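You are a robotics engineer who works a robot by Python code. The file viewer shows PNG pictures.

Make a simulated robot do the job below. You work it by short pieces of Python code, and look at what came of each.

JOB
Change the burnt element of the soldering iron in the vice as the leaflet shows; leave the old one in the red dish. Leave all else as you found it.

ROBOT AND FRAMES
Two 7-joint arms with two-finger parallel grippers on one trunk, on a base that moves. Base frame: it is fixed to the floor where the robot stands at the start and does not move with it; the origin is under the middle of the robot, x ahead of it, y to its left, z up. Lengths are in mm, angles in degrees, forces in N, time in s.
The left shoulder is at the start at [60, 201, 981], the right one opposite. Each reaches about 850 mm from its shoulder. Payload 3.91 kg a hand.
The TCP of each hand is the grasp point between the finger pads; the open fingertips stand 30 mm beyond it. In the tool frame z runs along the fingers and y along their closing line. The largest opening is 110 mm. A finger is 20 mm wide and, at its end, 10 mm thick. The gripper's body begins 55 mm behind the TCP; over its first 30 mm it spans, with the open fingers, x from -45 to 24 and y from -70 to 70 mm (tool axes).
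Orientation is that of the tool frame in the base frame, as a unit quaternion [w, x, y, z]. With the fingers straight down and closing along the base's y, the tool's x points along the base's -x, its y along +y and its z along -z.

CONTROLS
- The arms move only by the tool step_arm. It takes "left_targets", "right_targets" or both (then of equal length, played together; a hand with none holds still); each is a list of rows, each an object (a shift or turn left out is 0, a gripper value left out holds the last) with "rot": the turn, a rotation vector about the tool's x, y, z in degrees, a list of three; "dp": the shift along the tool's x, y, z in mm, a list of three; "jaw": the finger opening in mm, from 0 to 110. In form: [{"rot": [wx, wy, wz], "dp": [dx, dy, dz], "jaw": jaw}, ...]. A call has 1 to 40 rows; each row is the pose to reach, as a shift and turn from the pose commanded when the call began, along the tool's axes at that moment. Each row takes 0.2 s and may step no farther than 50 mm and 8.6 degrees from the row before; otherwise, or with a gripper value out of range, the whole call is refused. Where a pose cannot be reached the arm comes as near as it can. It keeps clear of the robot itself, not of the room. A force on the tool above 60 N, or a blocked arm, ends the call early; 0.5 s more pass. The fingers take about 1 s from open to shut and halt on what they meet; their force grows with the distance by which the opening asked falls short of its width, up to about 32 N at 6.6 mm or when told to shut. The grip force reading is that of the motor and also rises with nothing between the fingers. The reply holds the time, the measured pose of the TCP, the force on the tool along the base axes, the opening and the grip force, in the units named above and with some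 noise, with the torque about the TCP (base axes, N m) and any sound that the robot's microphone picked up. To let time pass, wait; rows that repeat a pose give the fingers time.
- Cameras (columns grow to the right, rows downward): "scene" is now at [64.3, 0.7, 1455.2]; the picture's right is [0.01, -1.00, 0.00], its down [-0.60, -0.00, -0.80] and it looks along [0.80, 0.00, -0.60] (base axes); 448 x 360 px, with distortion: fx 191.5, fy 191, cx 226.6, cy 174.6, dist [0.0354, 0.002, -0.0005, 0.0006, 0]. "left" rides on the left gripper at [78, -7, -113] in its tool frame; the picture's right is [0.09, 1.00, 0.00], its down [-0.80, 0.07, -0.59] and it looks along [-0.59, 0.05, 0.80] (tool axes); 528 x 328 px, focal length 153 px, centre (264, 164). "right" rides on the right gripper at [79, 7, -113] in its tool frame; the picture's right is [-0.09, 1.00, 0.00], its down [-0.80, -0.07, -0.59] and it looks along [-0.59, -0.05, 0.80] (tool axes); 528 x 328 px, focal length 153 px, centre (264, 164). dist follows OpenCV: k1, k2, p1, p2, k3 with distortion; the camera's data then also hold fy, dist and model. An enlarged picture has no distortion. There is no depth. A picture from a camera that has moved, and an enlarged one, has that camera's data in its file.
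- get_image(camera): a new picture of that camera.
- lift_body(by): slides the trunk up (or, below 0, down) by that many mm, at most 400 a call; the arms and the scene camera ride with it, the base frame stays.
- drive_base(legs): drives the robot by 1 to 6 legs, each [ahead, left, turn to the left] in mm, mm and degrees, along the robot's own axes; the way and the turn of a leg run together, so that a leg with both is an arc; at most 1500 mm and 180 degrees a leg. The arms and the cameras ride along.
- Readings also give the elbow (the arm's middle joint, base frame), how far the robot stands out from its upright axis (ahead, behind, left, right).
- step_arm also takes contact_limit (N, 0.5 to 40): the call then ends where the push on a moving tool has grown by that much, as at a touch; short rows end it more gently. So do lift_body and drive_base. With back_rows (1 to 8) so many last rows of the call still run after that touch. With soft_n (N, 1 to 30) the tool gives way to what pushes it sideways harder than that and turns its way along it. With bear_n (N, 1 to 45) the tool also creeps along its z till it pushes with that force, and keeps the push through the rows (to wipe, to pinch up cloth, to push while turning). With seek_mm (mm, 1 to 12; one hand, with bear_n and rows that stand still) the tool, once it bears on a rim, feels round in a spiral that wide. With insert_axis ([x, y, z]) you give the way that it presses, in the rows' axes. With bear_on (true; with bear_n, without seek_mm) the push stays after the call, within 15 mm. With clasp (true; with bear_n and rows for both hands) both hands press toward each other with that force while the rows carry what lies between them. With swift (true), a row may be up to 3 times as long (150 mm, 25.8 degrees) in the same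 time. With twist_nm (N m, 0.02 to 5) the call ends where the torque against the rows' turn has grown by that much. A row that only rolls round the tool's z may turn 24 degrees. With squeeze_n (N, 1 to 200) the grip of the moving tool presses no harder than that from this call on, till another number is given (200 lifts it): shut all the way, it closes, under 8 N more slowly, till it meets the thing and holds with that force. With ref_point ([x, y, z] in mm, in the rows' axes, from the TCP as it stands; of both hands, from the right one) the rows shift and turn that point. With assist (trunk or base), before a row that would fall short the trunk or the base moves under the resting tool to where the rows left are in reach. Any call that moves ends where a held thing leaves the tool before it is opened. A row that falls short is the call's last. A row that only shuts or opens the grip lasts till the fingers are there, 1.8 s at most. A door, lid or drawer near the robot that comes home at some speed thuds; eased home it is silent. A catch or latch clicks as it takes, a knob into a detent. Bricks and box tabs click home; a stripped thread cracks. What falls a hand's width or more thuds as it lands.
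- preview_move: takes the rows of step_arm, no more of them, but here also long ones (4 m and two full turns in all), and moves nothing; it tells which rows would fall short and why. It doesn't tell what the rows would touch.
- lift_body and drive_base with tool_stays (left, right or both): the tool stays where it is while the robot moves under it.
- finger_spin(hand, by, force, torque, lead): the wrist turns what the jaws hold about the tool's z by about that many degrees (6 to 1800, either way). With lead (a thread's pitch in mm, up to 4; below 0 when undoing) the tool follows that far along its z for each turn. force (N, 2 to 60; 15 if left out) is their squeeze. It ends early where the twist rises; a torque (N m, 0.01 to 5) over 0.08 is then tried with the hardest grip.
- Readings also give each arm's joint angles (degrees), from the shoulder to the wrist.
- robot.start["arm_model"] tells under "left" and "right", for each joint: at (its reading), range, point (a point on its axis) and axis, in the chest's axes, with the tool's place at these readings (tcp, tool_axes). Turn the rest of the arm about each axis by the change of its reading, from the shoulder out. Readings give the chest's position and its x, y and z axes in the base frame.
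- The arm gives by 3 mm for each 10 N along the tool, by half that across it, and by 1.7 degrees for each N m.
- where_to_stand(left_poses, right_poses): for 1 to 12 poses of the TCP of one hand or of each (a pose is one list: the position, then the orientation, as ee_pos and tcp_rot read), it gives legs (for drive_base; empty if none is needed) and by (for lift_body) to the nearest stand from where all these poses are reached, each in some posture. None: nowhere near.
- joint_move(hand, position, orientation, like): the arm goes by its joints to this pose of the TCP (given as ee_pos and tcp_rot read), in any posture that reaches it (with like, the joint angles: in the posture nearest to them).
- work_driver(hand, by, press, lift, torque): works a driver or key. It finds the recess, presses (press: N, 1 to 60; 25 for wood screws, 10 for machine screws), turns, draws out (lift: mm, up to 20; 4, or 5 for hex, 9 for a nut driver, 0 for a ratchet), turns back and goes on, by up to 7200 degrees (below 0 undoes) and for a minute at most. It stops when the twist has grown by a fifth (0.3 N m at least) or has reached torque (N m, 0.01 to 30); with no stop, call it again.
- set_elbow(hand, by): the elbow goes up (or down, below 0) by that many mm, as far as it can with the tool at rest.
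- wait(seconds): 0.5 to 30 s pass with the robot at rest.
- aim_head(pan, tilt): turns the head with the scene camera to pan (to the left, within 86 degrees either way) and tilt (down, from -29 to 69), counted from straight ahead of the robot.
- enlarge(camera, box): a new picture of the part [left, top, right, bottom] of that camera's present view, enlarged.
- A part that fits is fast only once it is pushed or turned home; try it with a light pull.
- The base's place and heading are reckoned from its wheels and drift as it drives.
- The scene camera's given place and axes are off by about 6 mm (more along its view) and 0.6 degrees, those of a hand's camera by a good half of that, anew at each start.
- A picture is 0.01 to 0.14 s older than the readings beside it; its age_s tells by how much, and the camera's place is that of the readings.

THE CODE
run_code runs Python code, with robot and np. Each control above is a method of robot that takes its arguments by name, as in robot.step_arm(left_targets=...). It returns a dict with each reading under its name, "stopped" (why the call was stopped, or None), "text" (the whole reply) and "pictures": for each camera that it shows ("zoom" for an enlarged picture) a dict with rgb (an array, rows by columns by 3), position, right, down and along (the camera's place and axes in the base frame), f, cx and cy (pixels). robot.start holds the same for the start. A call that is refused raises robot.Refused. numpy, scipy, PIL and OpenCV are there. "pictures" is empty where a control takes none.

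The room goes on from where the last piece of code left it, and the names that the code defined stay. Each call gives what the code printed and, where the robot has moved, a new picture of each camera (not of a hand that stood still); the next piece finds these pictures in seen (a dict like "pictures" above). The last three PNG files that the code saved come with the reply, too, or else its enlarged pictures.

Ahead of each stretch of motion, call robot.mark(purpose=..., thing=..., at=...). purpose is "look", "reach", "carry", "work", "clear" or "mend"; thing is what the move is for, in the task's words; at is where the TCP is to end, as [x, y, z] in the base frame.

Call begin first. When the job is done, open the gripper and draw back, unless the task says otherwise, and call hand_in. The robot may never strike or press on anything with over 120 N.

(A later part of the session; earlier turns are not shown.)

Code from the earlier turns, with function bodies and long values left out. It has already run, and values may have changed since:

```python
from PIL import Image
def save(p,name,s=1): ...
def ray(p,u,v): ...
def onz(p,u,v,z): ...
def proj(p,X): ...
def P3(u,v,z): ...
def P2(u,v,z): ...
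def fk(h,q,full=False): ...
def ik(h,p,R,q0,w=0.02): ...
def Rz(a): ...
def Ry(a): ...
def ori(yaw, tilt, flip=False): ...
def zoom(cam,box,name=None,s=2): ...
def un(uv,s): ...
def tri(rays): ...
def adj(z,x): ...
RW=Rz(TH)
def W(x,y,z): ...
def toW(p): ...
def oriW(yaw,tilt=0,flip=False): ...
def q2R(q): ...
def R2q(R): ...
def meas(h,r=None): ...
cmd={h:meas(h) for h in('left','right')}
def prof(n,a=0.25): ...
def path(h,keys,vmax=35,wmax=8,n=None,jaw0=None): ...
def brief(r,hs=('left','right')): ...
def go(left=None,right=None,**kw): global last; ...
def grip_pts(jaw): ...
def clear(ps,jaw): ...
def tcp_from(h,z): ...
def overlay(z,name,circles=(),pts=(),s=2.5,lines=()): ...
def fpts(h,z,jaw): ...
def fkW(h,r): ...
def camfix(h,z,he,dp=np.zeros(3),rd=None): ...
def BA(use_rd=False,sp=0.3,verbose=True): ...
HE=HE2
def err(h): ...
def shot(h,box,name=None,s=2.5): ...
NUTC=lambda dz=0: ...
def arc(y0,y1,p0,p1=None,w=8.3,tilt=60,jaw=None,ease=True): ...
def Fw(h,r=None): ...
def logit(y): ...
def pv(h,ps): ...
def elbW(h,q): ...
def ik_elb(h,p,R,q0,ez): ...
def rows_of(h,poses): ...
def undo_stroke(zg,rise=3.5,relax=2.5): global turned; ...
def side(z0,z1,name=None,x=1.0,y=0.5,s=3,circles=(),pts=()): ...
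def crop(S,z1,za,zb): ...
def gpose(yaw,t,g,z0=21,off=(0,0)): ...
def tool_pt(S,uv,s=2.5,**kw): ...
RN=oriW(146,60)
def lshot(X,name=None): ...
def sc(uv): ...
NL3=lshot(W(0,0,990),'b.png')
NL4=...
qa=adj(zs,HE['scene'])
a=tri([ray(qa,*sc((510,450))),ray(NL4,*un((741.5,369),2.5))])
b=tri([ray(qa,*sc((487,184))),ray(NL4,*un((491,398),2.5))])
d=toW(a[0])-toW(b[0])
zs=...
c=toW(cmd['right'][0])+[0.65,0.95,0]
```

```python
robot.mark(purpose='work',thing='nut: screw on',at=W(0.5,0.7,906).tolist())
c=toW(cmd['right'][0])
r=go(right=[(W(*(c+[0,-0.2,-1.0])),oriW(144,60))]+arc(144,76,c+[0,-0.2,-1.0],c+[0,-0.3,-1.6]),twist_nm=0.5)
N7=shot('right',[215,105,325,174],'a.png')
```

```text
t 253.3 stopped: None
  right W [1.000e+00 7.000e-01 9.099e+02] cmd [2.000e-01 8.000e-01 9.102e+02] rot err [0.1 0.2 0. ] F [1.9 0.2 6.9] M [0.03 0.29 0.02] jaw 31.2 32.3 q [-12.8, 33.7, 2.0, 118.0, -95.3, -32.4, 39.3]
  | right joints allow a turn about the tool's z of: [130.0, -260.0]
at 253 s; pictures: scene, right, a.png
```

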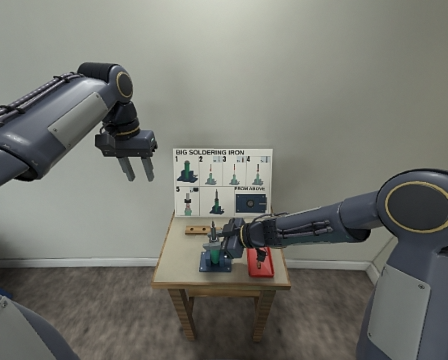

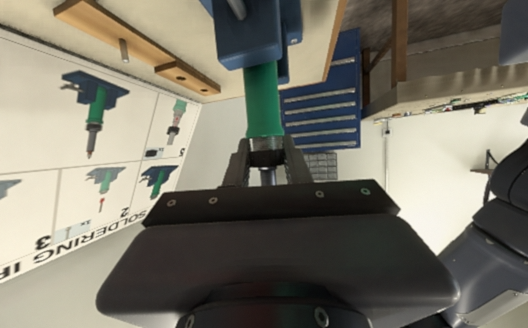

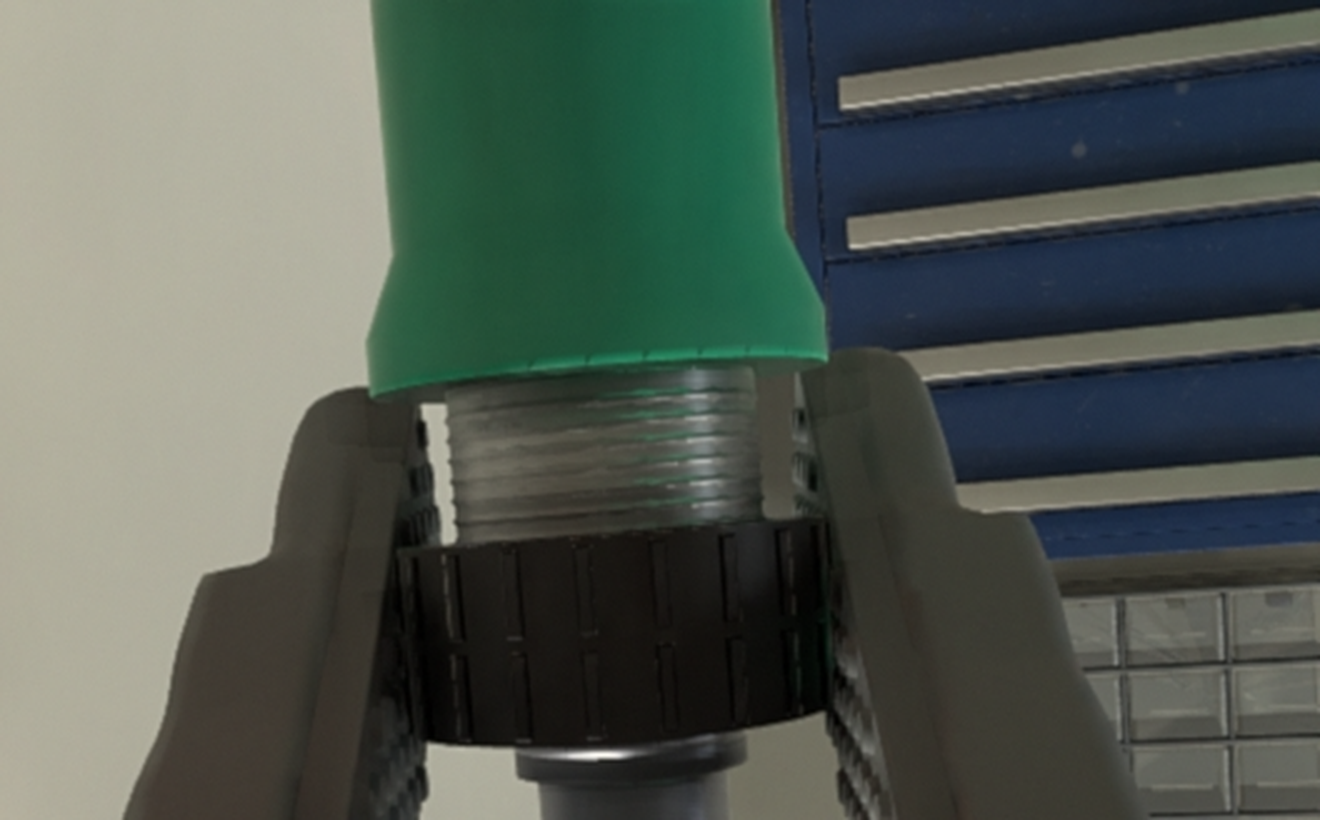

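```python
print(cmd['right'], toW(cmd['right'][0]))
print(meas('right'))
shot('right',[215,105,325,174],'n0.png')
```

```text
(array([951.40946304,   3.32068326, 910.2       ]), array([[ 0.0643978 , -0.99167116, -0.11154026],
       [-0.49583558, -0.1287956 ,  0.85881242],
       [-0.8660254 ,  0.        , -0.5       ]])) [2.15153300e-01 7.97136754e-01 9.10200000e+02]
(array([952.2,   3.5, 909.9]), array([[ 0.06142468, -0.99161245, -0.11371786],
       [-0.49550724, -0.12919702,  0.85894162],
       [-0.86642921,  0.00358781, -0.49928704]]))
at 253 s; pictures: n0.png
```

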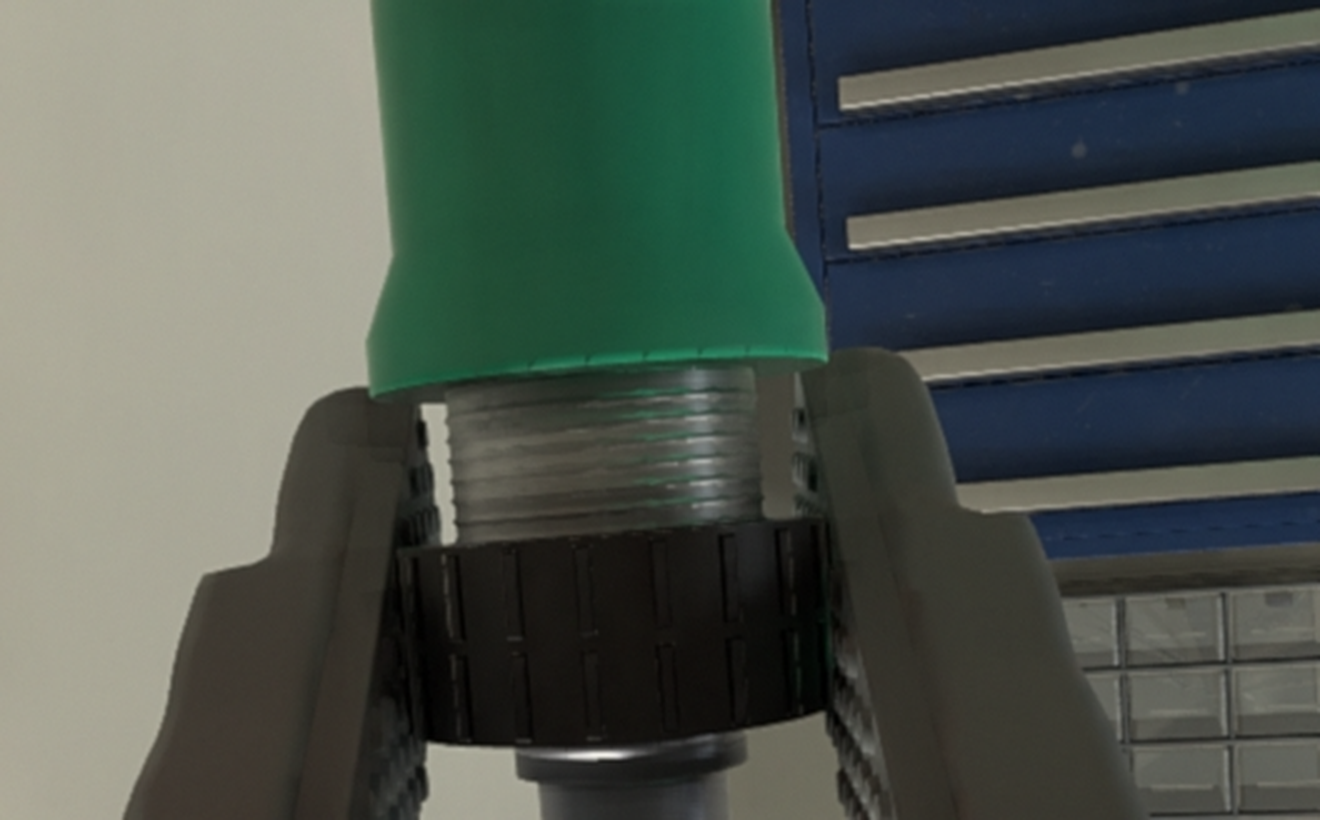

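```python
robot.mark(purpose='work',thing='nut: screw on',at=list(W(0.4,0.6,909.9)))
a=arc(76,-70,(0.2,0.8,910.2),(0.4,0.6,909.9))
r=go(right=a+[a[-1]]*2,twist_nm=0.5)
print(r['text'])
shot('right',[215,105,325,174],'n1.png')
```

```text
t 257.5 stopped: None
  right W [ 3.000e-01 -6.000e-01  9.106e+02] cmd [4.000e-01 6.000e-01 9.099e+02] rot err [ 0.2 -0.4  0.2] F [ 2.5 -6.3  6. ] M [ 0.08 -0.19  0.  ] jaw 31.2 31.4 q [-69.7, 70.6, -29.4, 75.2, 145.5, -88.7, -50.5]
  | right joints allow a turn about the tool's z of: [230.0, -130.0]
clock: 257.5
left_ee_pos: [920.1, 193.3, 1153.2]
left_tcp_rot: [0.005, -0.184, 0.983, -0.001]
left_wrist_force: [-0.3, 0.0, -0.8]
left_mean force: [0.04, -0.16, 0.17]
left_moment: [0.0, 0.01, 0.02]
left_grip_width: 40.0
left_grip_force: 0.0
left_joint angles: [-12.9, 18.8, 1.2, 62.1, -20.3, 102.6, 9.9]
left_elbow: [618.4, 131.5, 1288.9]
right_ee_pos: [952.0, 2.0, 910.6]
right_tcp_rot: [0.457, 0.357, 0.789, -0.202]
right_wrist_force: [4.6, -5.0, 6.0]
right_mean force: [4.11, -5.08, 5.01]
right_moment: [0.14, -0.15, 0.0]
right_grip_width: 31.2
right_grip_force: 31.4
right_joint angles: [-69.7, 70.6, -29.4, 75.2, 145.5, -88.7, -50.5]
right_elbow: [713.1, -97.1, 1186.0]
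right joints allow a turn about the tool's z of: [230.0, -130.0]
trunk travel left (down, up): [-423.0, 167.0]
robot x, y, heading: [570.9, -193.9, 21.2]
stands out: [514.0, 287.0, 357.0, 294.0]
chest position: [570.7, -196.3, 977.6]
chest axes: [[0.9307, 0.3657, -0.0016], [-0.3657, 0.9307, -0.0007], [0.0012, 0.0013, 1.0]]
head pan, tilt: [0.3, 36.6]
at 258 s; pictures: scene, right, n1.png
```

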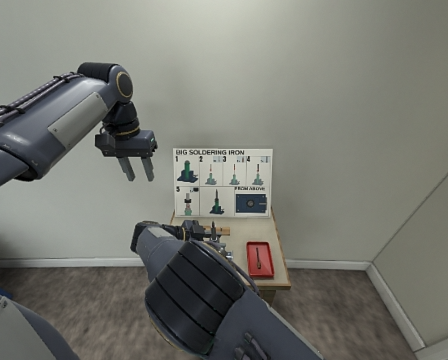

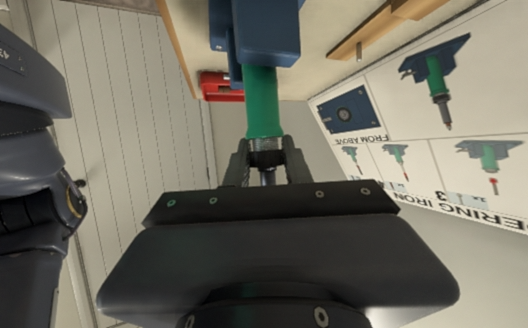

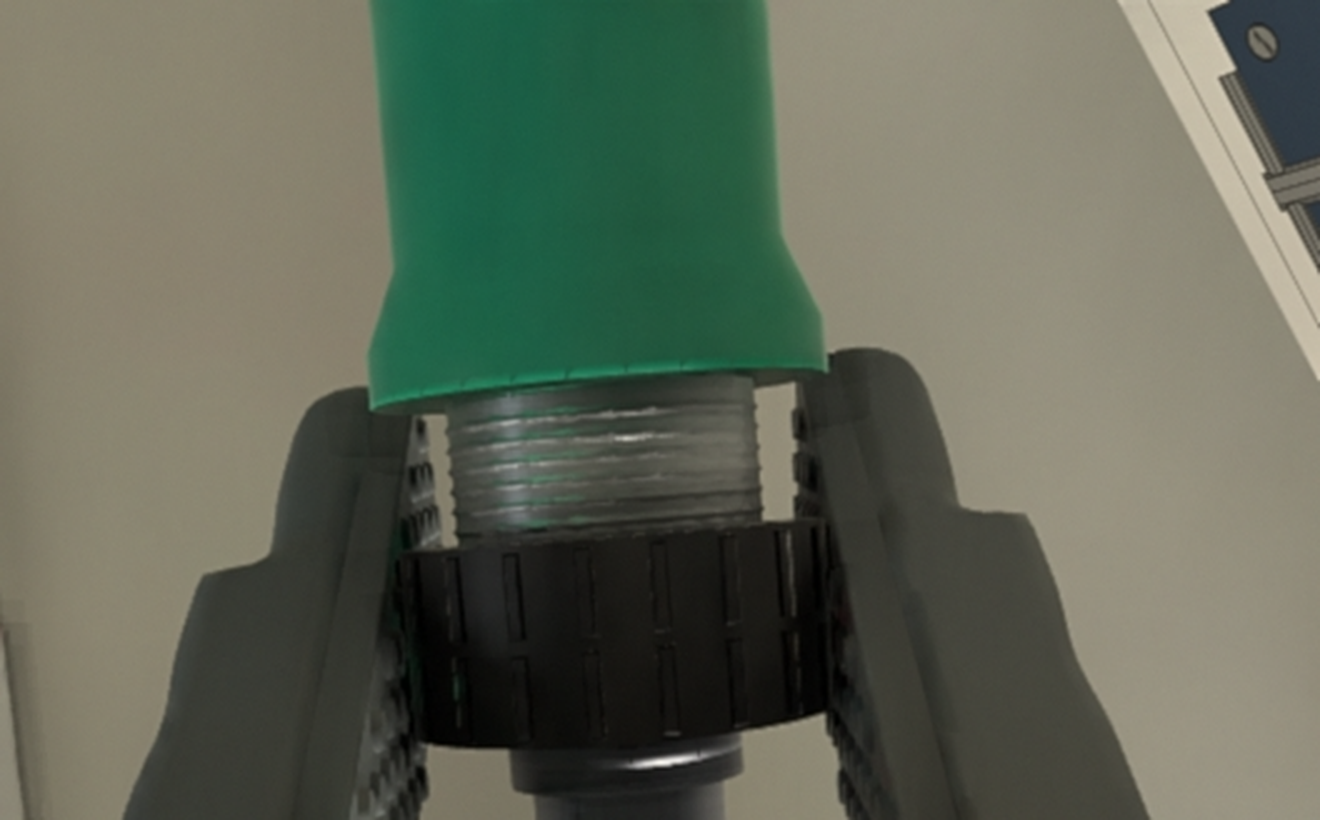

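```python
def stroke(zg,y0=146,y1=-70,tw=0.5,c0=(0.3,0.7),c1=(0.6,-0.3),name='n2.png',yfrom=-70):
    p,R=cmd['right']; c=toW(p)
    robot.mark(purpose='work',thing='nut: screw on',at=list(W(c1[0],c1[1],zg-0.9)))
    ps=[(p,R,42)]+arc(yfrom,y0,tuple(c),(c0[0],c0[1],zg),jaw=42)
    ps+=[(ps[-1][0],ps[-1][1],0)]
    r=go(right=ps)
    if r['stopped']: return r
    if 'sound' in r['text'].lower(): print(r['text'])
    dz=1.5*abs(y1-y0)/360
    a=arc(y0,y1,(c0[0],c0[1],zg),(c1[0],c1[1],zg-dz))
    r=go(right=a+[a[-1]]*2,twist_nm=tw)
    if 'sound' in r['text'].lower(): print(r['text'])
    shot('right',[215,105,325,174],name)
    return r
r=stroke(909.8)
```

```text
t 266.2 stopped: None
  right W [ -1.8   1.  907.5] cmd [3.000e-01 7.000e-01 9.098e+02] rot err [-0.2  0.3 -0.1] F [-0.1 -3.6 -0.4] M [-0.21  0.12 -0.02] jaw 31.1 32.5 q [-16.9, 59.1, -0.7, 69.0, -151.1, -95.2, 50.6]
  | right joints allow a turn about the tool's z of: [140.0, -230.0]
t 272.1 stopped: None
  right W [2.000e-01 6.000e-01 9.072e+02] cmd [ 6.000e-01 -3.000e-01  9.089e+02] rot err [ 0.3 -0.   0.3] F [ 3.3 -5.5  2.7] M [ 0.11 -0.14  0.  ] jaw 31.1 32.0 q [-68.2, 69.9, -26.8, 75.2, 143.8, -89.6, -49.5]
  | right joints allow a turn about the tool's z of: [230.0, -140.0]
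at 272 s; pictures: scene, n2.png
```

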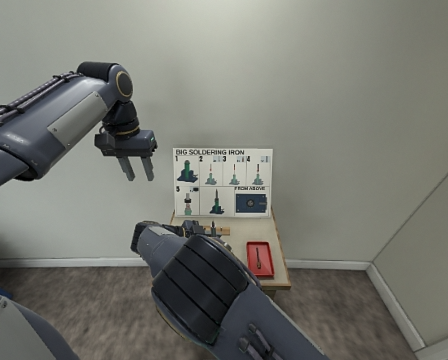

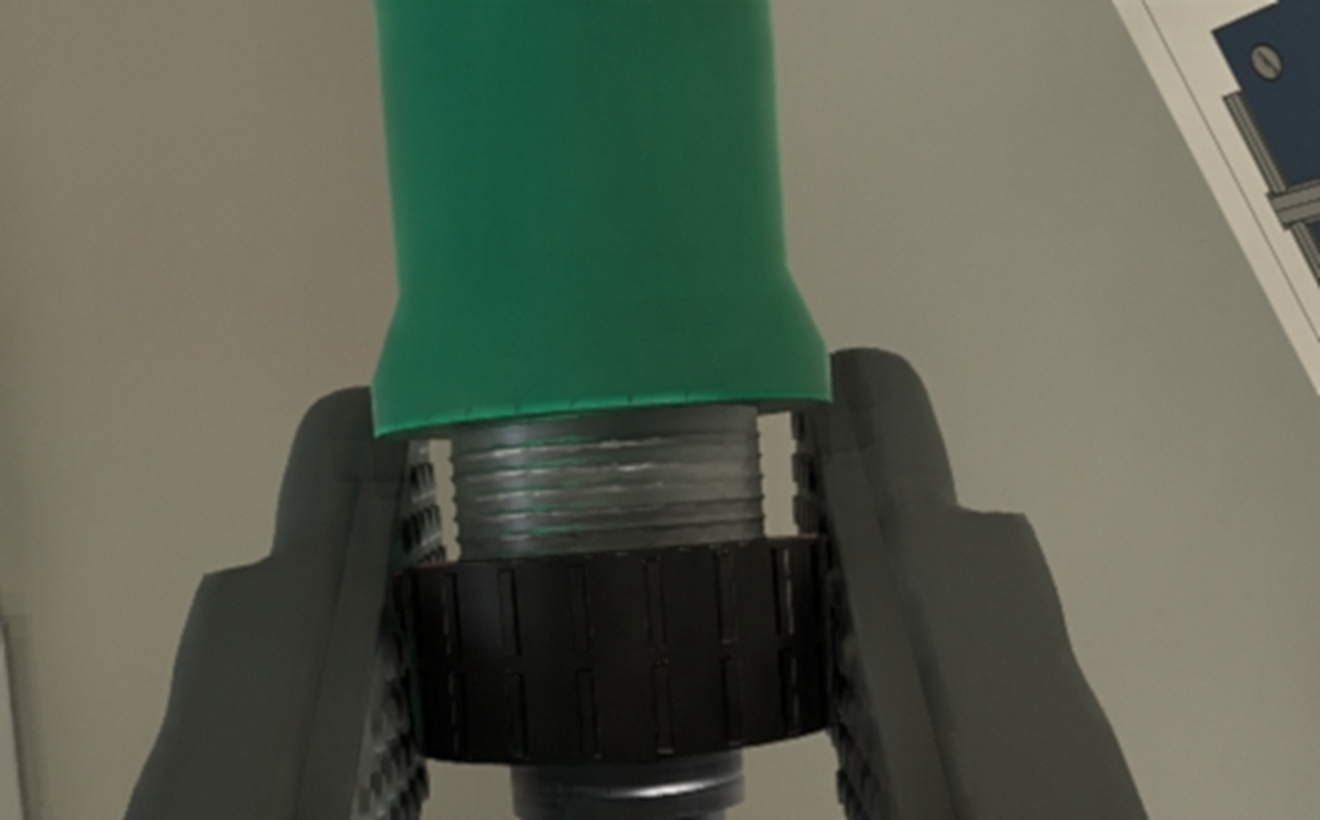

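```python
r=stroke(910.2,c0=(0.6,0.4),c1=(1.0,-0.8),name='n3.png')
```

```text
t 280.0 stopped: None
  right W [-9.000e-01  2.300e+00  9.085e+02] cmd [6.000e-01 4.000e-01 9.102e+02] rot err [-0.3  0.3  0.4] F [-2.6 -4.   0.8] M [-0.22 -0.01  0.  ] jaw 31.1 31.5 q [-17.2, 59.3, -1.2, 68.6, -150.9, -95.7, 50.5]
  | right joints allow a turn about the tool's z of: [140.0, -230.0]
t 285.9 stopped: None
  right W [-5.000e-01  4.000e-01  9.089e+02] cmd [ 1.000e+00 -8.000e-01  9.093e+02] rot err [0.2 0.  0.3] F [ 5.5 -6.   1.6] M [ 0.12 -0.34  0.  ] jaw 31.1 31.6 q [-69.7, 70.6, -29.4, 75.2, 145.7, -88.7, -50.9]
  | right joints allow a turn about the tool's z of: [230.0, -130.0]
at 286 s; pictures: scene, n3.png
```

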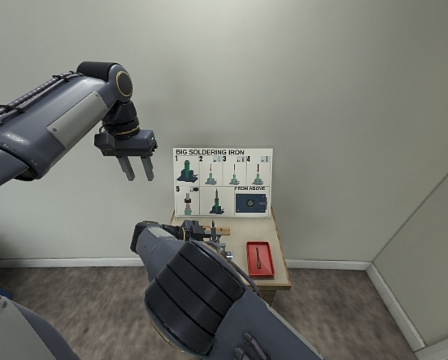

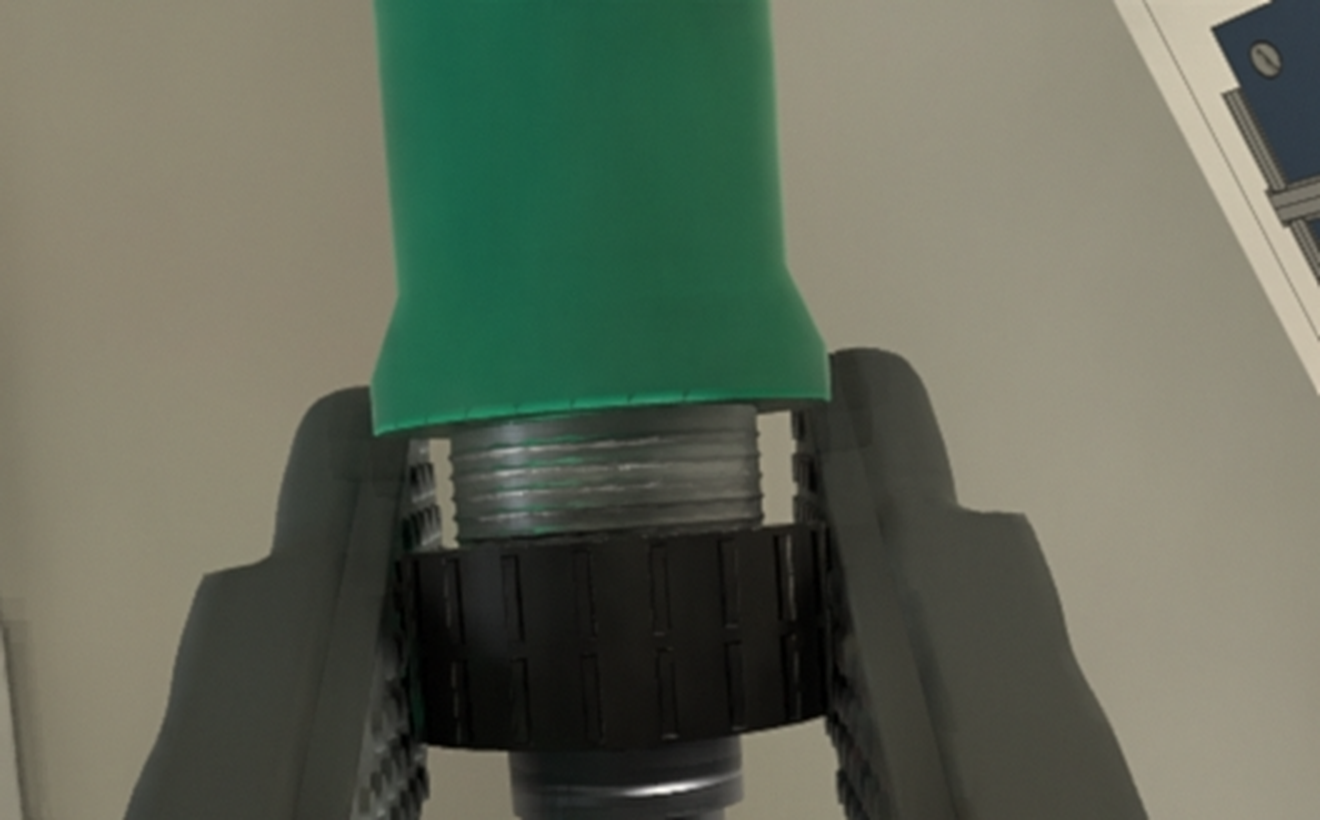

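```python
r=stroke(909.6,c0=(0.2,0.2),c1=(1.2,-0.8),name='n4.png')
```

```text
t 293.6 stopped: None
  right W [ -1.3   1.3 909.9] cmd [2.000e-01 2.000e-01 9.096e+02] rot err [-0.3  0.2  0.2] F [-3.5 -2.   1.9] M [-0.04 -0.    0.  ] jaw 31.3 31.9 q [-17.0, 59.1, -0.5, 68.9, -151.4, -95.1, 50.8]
  | right joints allow a turn about the tool's z of: [140.0, -230.0]
t 299.5 stopped: None
  right W [ 1.000e+00 -6.000e-01  9.066e+02] cmd [ 1.200e+00 -8.000e-01  9.087e+02] rot err [ 0.4 -0.3  0.4] F [-3.  -6.6  4.1] M [-0.   -0.22  0.04] jaw 31.2 31.7 q [-68.4, 70.0, -27.2, 75.4, 143.8, -89.1, -49.4]
  | right joints allow a turn about the tool's z of: [230.0, -140.0]
at 300 s; pictures: scene, n4.png
```

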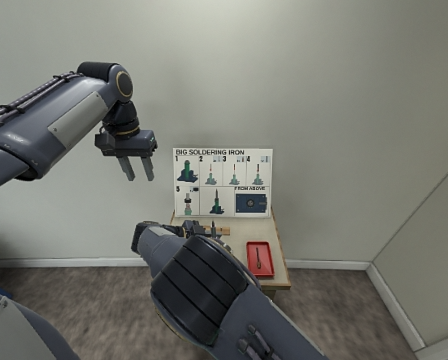

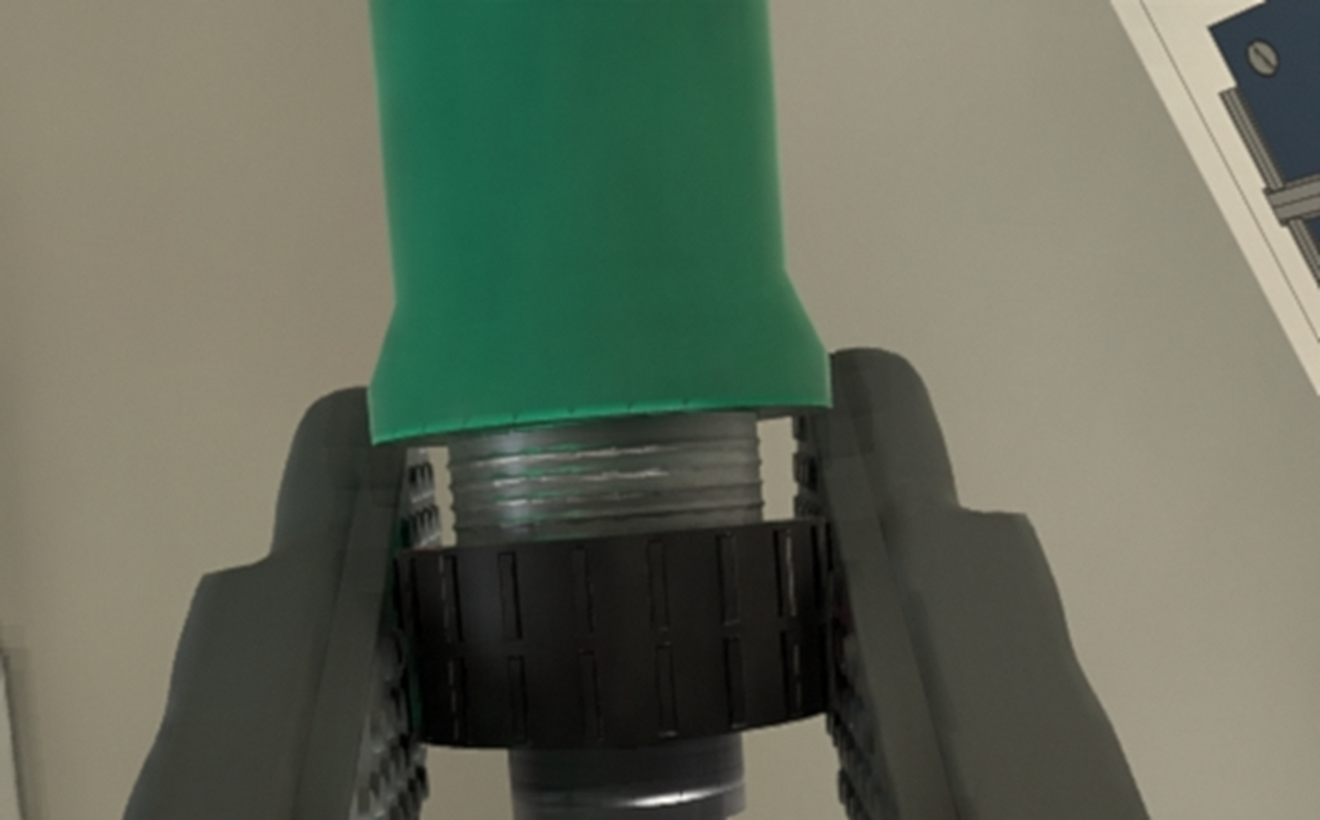

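```python
r=stroke(909.4,c0=(0.0,0.2),c1=(0.9,-0.9),tw=0.3,name='n5.png')
```

```text
t 307.8 stopped: None
  right W [ -1.8   1.2 907.1] cmd [-0.000e+00  2.000e-01  9.094e+02] rot err [ 0.  -0.   0.3] F [-1.1 -2.7  0.5] M [ 0.05 -0.02  0.01] jaw 30.9 32.3 q [-17.2, 59.1, -1.1, 69.0, -150.9, -95.3, 50.1]
  | right joints allow a turn about the tool's z of: [140.0, -230.0]
t 313.6 stopped: None
  right W [-1.000e-01 -2.000e-01  9.063e+02] cmd [ 9.000e-01 -9.000e-01  9.085e+02] rot err [ 0.2  0.1 -0. ] F [ 2.1 -5.8  0.7] M [ 0.08 -0.16  0.11] jaw 30.9 31.7 q [-69.5, 70.7, -29.2, 75.0, 145.7, -88.8, -50.7]
  | right joints allow a turn about the tool's z of: [230.0, -130.0]
at 314 s; pictures: scene, n5.png
```

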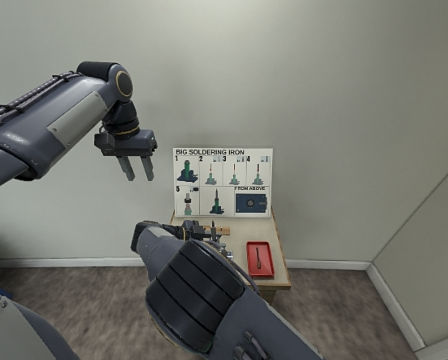

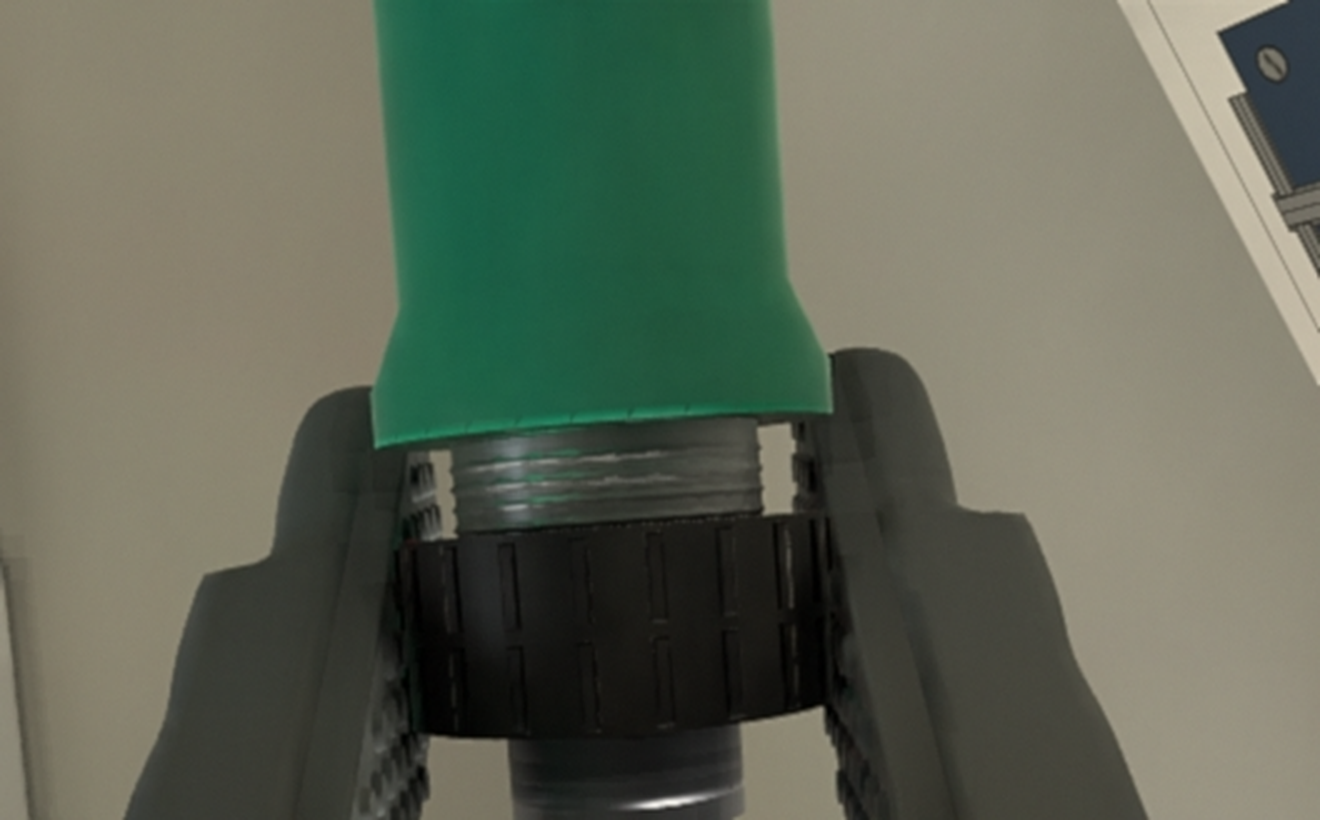

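```python
z=zoom('scene',[170,145,278,220],'leaf.png',2.5)
r=robot.get_image(camera='left')
from PIL import Image
Image.fromarray(r['pictures']['left']['rgb']).resize((1056,656)).save('l.png')
```

```text
at 314 s; pictures: leaf.png, l.png
```

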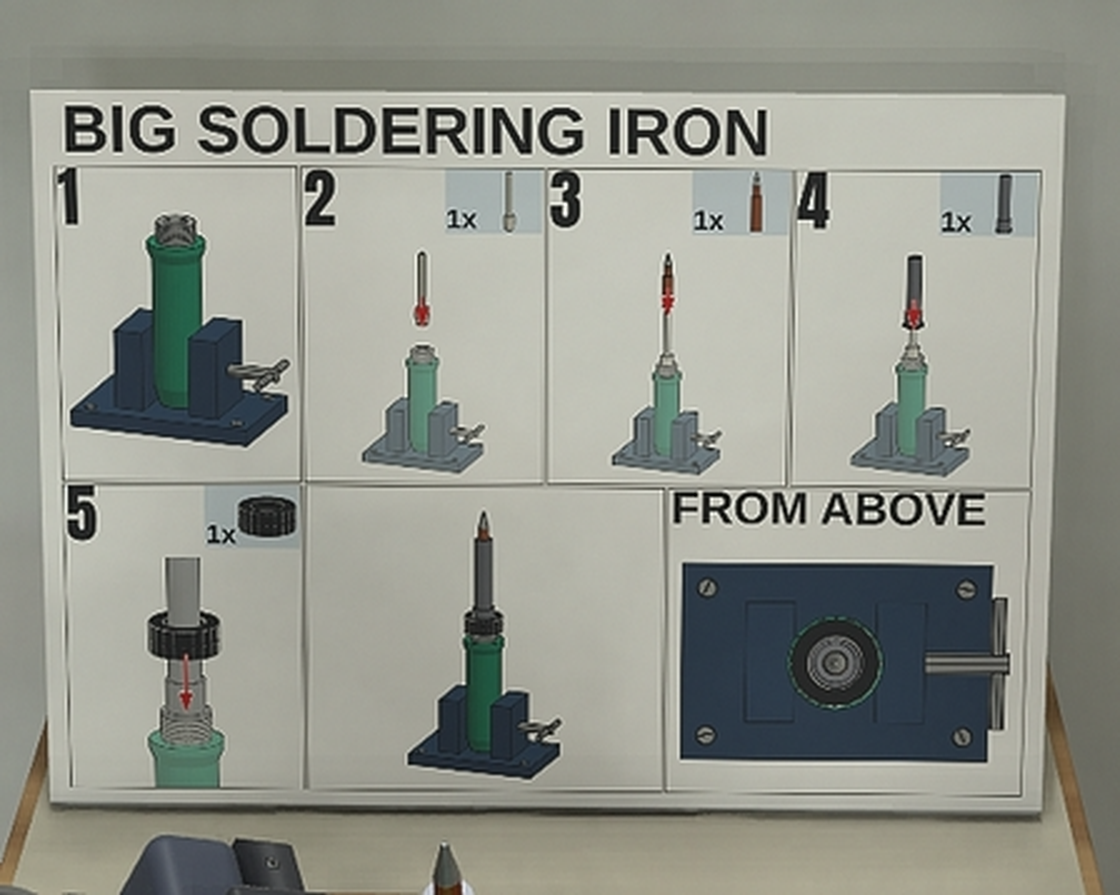

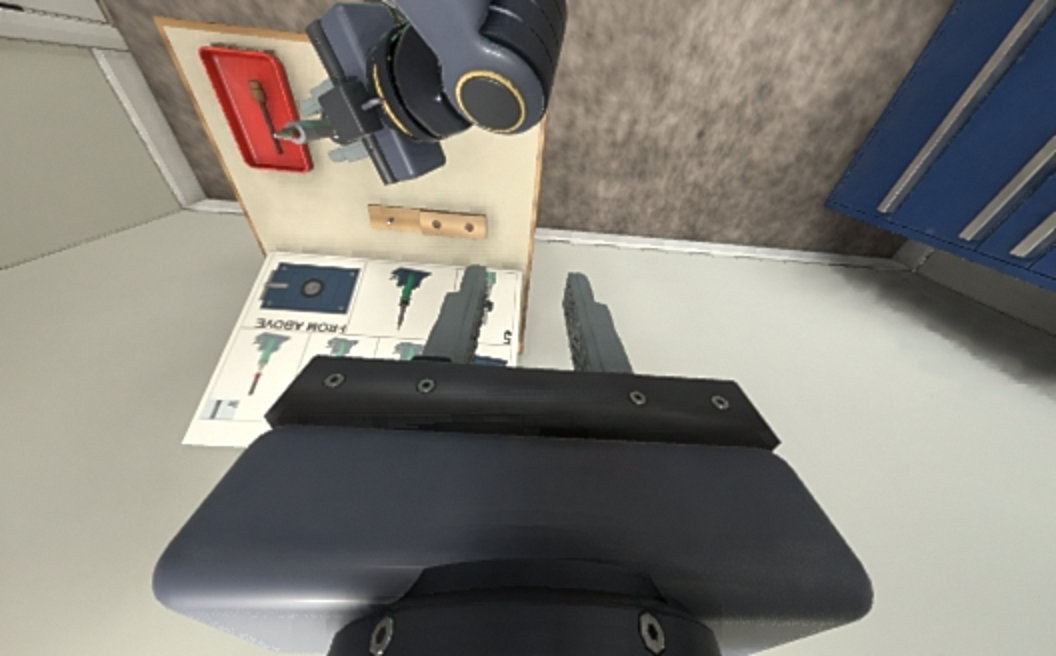

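```python
p,R=cmd['right']; c=toW(p)
robot.mark(purpose='work',thing='nut: tighten',at=list(W(0.5,0,908.8)))
ps=[(p,R,42)]+arc(-70,50,tuple(c),(0.5,0.0,908.9),jaw=42)
ps+=[(ps[-1][0],ps[-1][1],0)]
r=go(right=ps)
if not r['stopped']:
    shot('right',[215,105,325,174],'n6a.png')
    a=arc(50,-30,(0.5,0.0,908.9),(0.5,-0.2,908.7),w=2.5)
    r=go(right=a+[a[-1]]*2,twist_nm=0.4)
    print(r['text'][:600])
    Rm=meas('right')[1]; zt=RW.T@Rm[:,2]; print('yaw',np.degrees(np.arctan2(zt[1],zt[0])))
    shot('right',[215,105,325,174],'n6.png')
```

```text
t 319.6 stopped: None
  right W [9.00e-01 1.20e+00 9.09e+02] cmd [5.000e-01 0.000e+00 9.089e+02] rot err [-0.   0.1  0.1] F [ 2.1 -2.6  0.5] M [-0.08  0.06 -0.07] jaw 31.1 32.0 q [-34.1, 31.8, -10.6, 129.3, -28.9, -29.7, 1.8]
  | right joints allow a turn about the tool's z of: [320.0, -240.0]
t 323.5 stopped: stopped in row 12 (right hand): the torque grew by the amount asked; the commanded pose is now the measured one
  right W [1.100e+00 4.000e-01 9.084e+02] cmd [1.100e+00 4.000e-01 9.084e+02] rot err [0. 0. 0.] F [ 0.3 -0.6  0.1] M [ 0.05 -0.18 -0.36] jaw 31.2 31.9 q [-61.1, 38.1, -25.7, 131.0, 18.3, -34.6, -9.4]
  | right joints allow a turn about the tool's z of: [300.0, -150.0] | stopped in row 12 (right hand): the torque grew by the amount asked; the commanded pose is now the measured one
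clock: 323.5
left_ee_pos: [920.1, 193.2, 1153.2]
left_tcp_rot: [0.005, -0.184, 0.983, -0.001]
left_wrist_force: [-0.3, 0.0, -0.6]
left_moment: [0.02, 0.01, 0.0]
left_grip_width: 40.0
left_grip_force: 0.1
left_joint angles: [-13.0, 18.9, 1.2, 61.7, -20.3, 102.9, 9.9]
left_elbow: [619.4, 132.2, 1283.6]
right_ee_pos: [952.4, 3.3, 908.4]
right_tcp_rot: [0.459, -0.354, 0.789, 0.205]
right_wrist_force: [0.5, -0.4, 0.1]
right_moment: [0.11, -0.15, -0.36]
right_grip_width: 31.2
right_grip_force: 31.9
right_joint angles: [-61.1, 38.1, -25.7, 131.0, 18.3, -34.6, -9.4]
right_elbow: [762.2, -251.2, 1291.1
yaw 26.830946868078552
at 324 s; pictures: scene, right, n6a.png, n6.png
```

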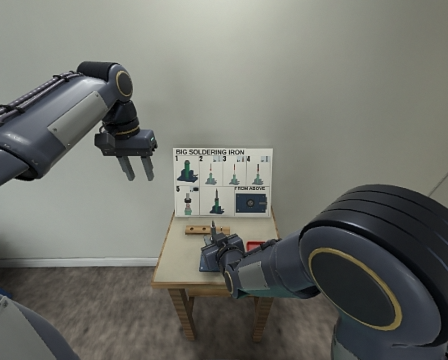

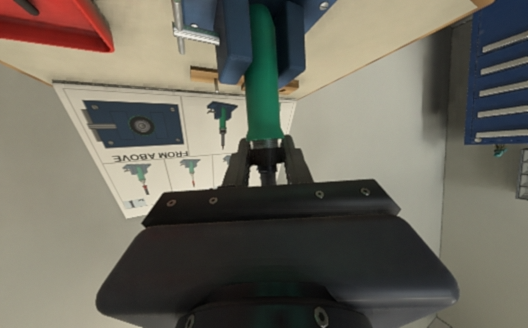

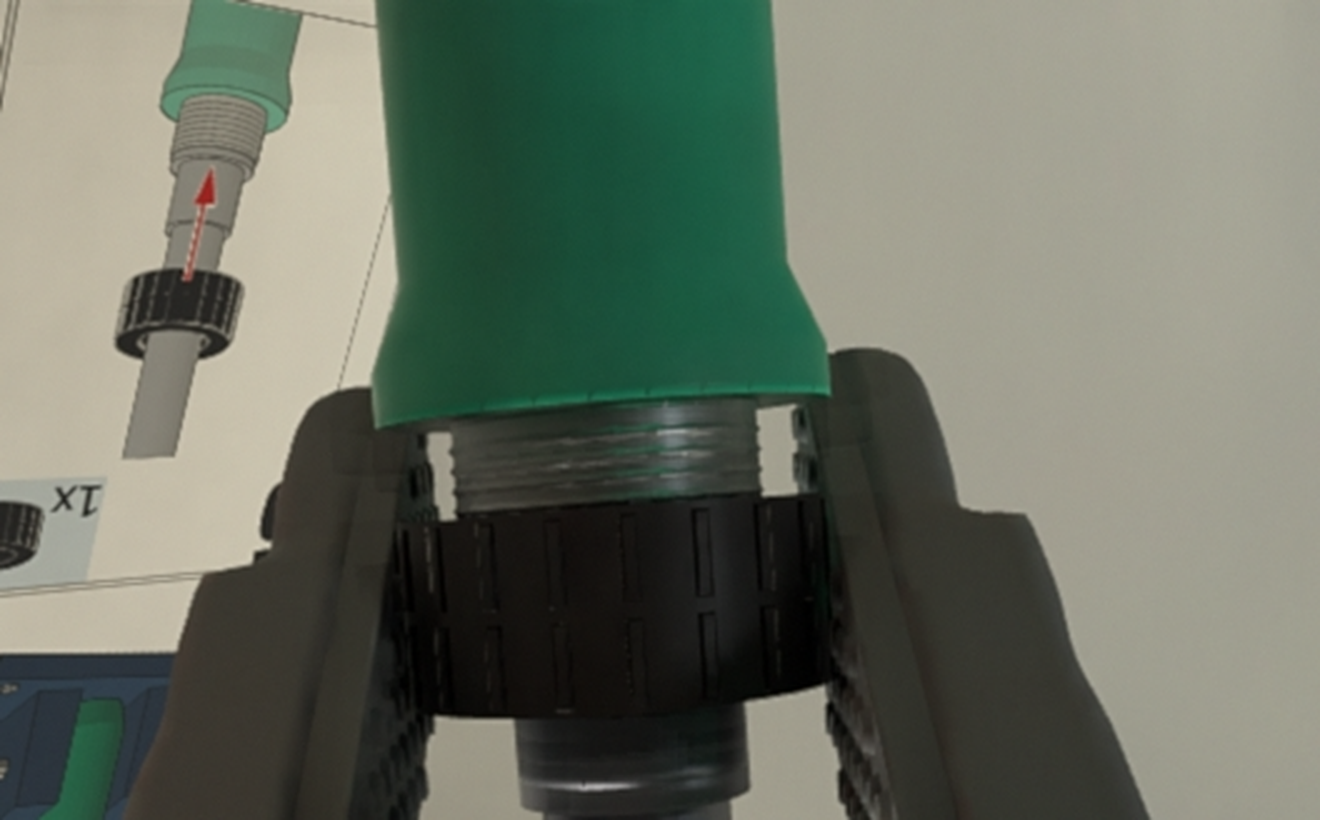

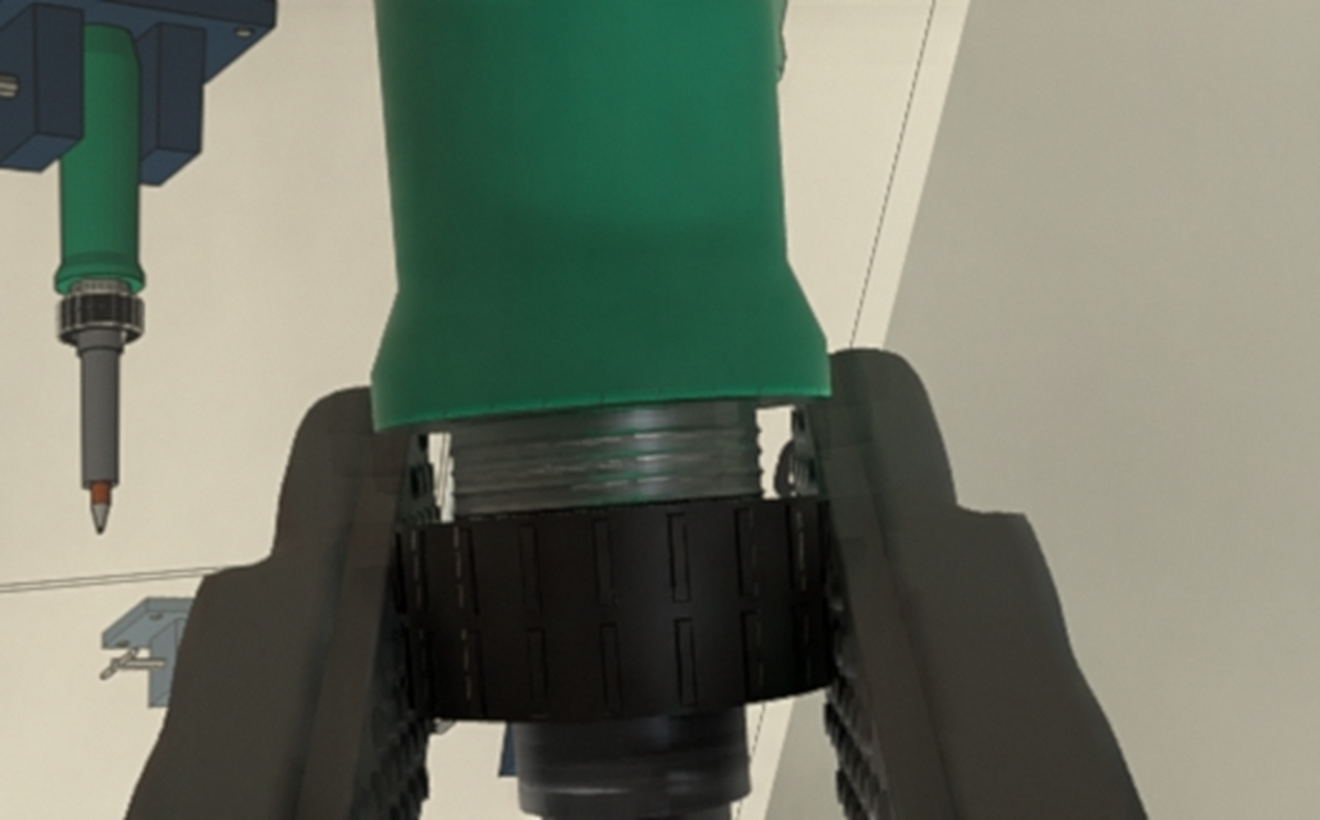

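```python
import glob,os
fs=sorted(glob.glob('*.png'),key=os.path.getmtime)
print([(f,Image.open(f).size) for f in fs])
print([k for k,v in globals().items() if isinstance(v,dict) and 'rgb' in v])
print(os.getcwd())
```

```text
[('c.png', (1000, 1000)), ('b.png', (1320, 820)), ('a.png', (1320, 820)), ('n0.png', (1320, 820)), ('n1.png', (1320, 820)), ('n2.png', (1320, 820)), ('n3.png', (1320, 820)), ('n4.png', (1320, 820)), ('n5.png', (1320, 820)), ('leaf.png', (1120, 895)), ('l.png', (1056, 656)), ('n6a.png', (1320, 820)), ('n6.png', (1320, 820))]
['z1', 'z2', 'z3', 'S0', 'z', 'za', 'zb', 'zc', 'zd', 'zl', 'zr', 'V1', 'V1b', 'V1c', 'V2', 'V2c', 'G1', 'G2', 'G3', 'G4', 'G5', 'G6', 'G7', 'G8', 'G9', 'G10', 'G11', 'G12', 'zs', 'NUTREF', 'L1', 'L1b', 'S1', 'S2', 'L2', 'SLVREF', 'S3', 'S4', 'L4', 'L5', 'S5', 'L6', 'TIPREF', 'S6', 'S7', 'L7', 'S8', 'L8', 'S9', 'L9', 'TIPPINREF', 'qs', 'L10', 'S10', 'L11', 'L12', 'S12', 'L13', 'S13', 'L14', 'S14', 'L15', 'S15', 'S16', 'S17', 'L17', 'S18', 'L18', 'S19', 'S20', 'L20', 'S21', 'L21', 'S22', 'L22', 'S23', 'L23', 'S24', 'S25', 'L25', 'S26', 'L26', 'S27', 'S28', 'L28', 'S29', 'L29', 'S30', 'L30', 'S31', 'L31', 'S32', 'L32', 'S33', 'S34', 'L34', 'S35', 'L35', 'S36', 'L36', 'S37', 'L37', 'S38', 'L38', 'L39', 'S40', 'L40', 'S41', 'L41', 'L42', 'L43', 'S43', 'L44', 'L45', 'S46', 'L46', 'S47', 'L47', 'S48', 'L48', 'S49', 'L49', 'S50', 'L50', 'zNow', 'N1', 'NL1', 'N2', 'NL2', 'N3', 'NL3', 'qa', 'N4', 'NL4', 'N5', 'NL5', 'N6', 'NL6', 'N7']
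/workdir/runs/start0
at 324 s; pictures: none, as the robot has not moved
```

```python
for k in ['G1','G2','G3','G4','G5','G6']:
    q=globals()[k]
    t=q.get('tcp')
    if t is not None:
        zt=RW.T@t[1][:,2]
        print(k,q['rgb'].shape,round(q['f'],1),round(q['cx'],1),round(q['cy'],1),np.round(toW(t[0]),1),'yaw',round(np.degrees(np.arctan2(zt[1],zt[0])),1),q.get('jaw'))
    else: print(k,q['rgb'].shape,q['f'],q['cx'],q['cy'])
NOW=shot('right',[215,105,325,174])
print(NOW['rgb'].shape,NOW['f'],NOW['cx'],NOW['cy'])
ims=[np.array(Image.fromarray(globals()[k]['rgb']).resize((792,492))) for k in ['G1','G2','G3','NOW']]
Image.fromarray(np.vstack([np.hstack(ims[:2]),np.hstack(ims[2:])])).save('a.png')
```

```text
G1 (328, 528, 3) 725.4 235.5 304.2 [8.000e-01 6.000e-01 9.064e+02] yaw -44.9 30.9
G2 (328, 528, 3) 725.4 235.5 280.5 [3.000e-01 7.000e-01 9.065e+02] yaw -4.7 30.9
G3 (328, 528, 3) 725.4 235.5 280.5 [5.000e-01 2.100e+00 9.064e+02] yaw 65.4 31.0
G4 (328, 528, 3) 725.4 235.5 280.5 [-3.000e-01  1.600e+00  9.077e+02] yaw 134.9 31.0
G5 (328, 528, 3) 725.4 235.5 280.5 [1.100e+00 8.000e-01 9.083e+02] yaw 10.2 43.9
G6 (328, 528, 3) 725.4 235.5 280.5 [8.000e-01 1.100e+00 9.075e+02] yaw 146.2 31.0
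(328, 528, 3) 725.4 235.5 280.5
at 324 s; pictures: a.png
```

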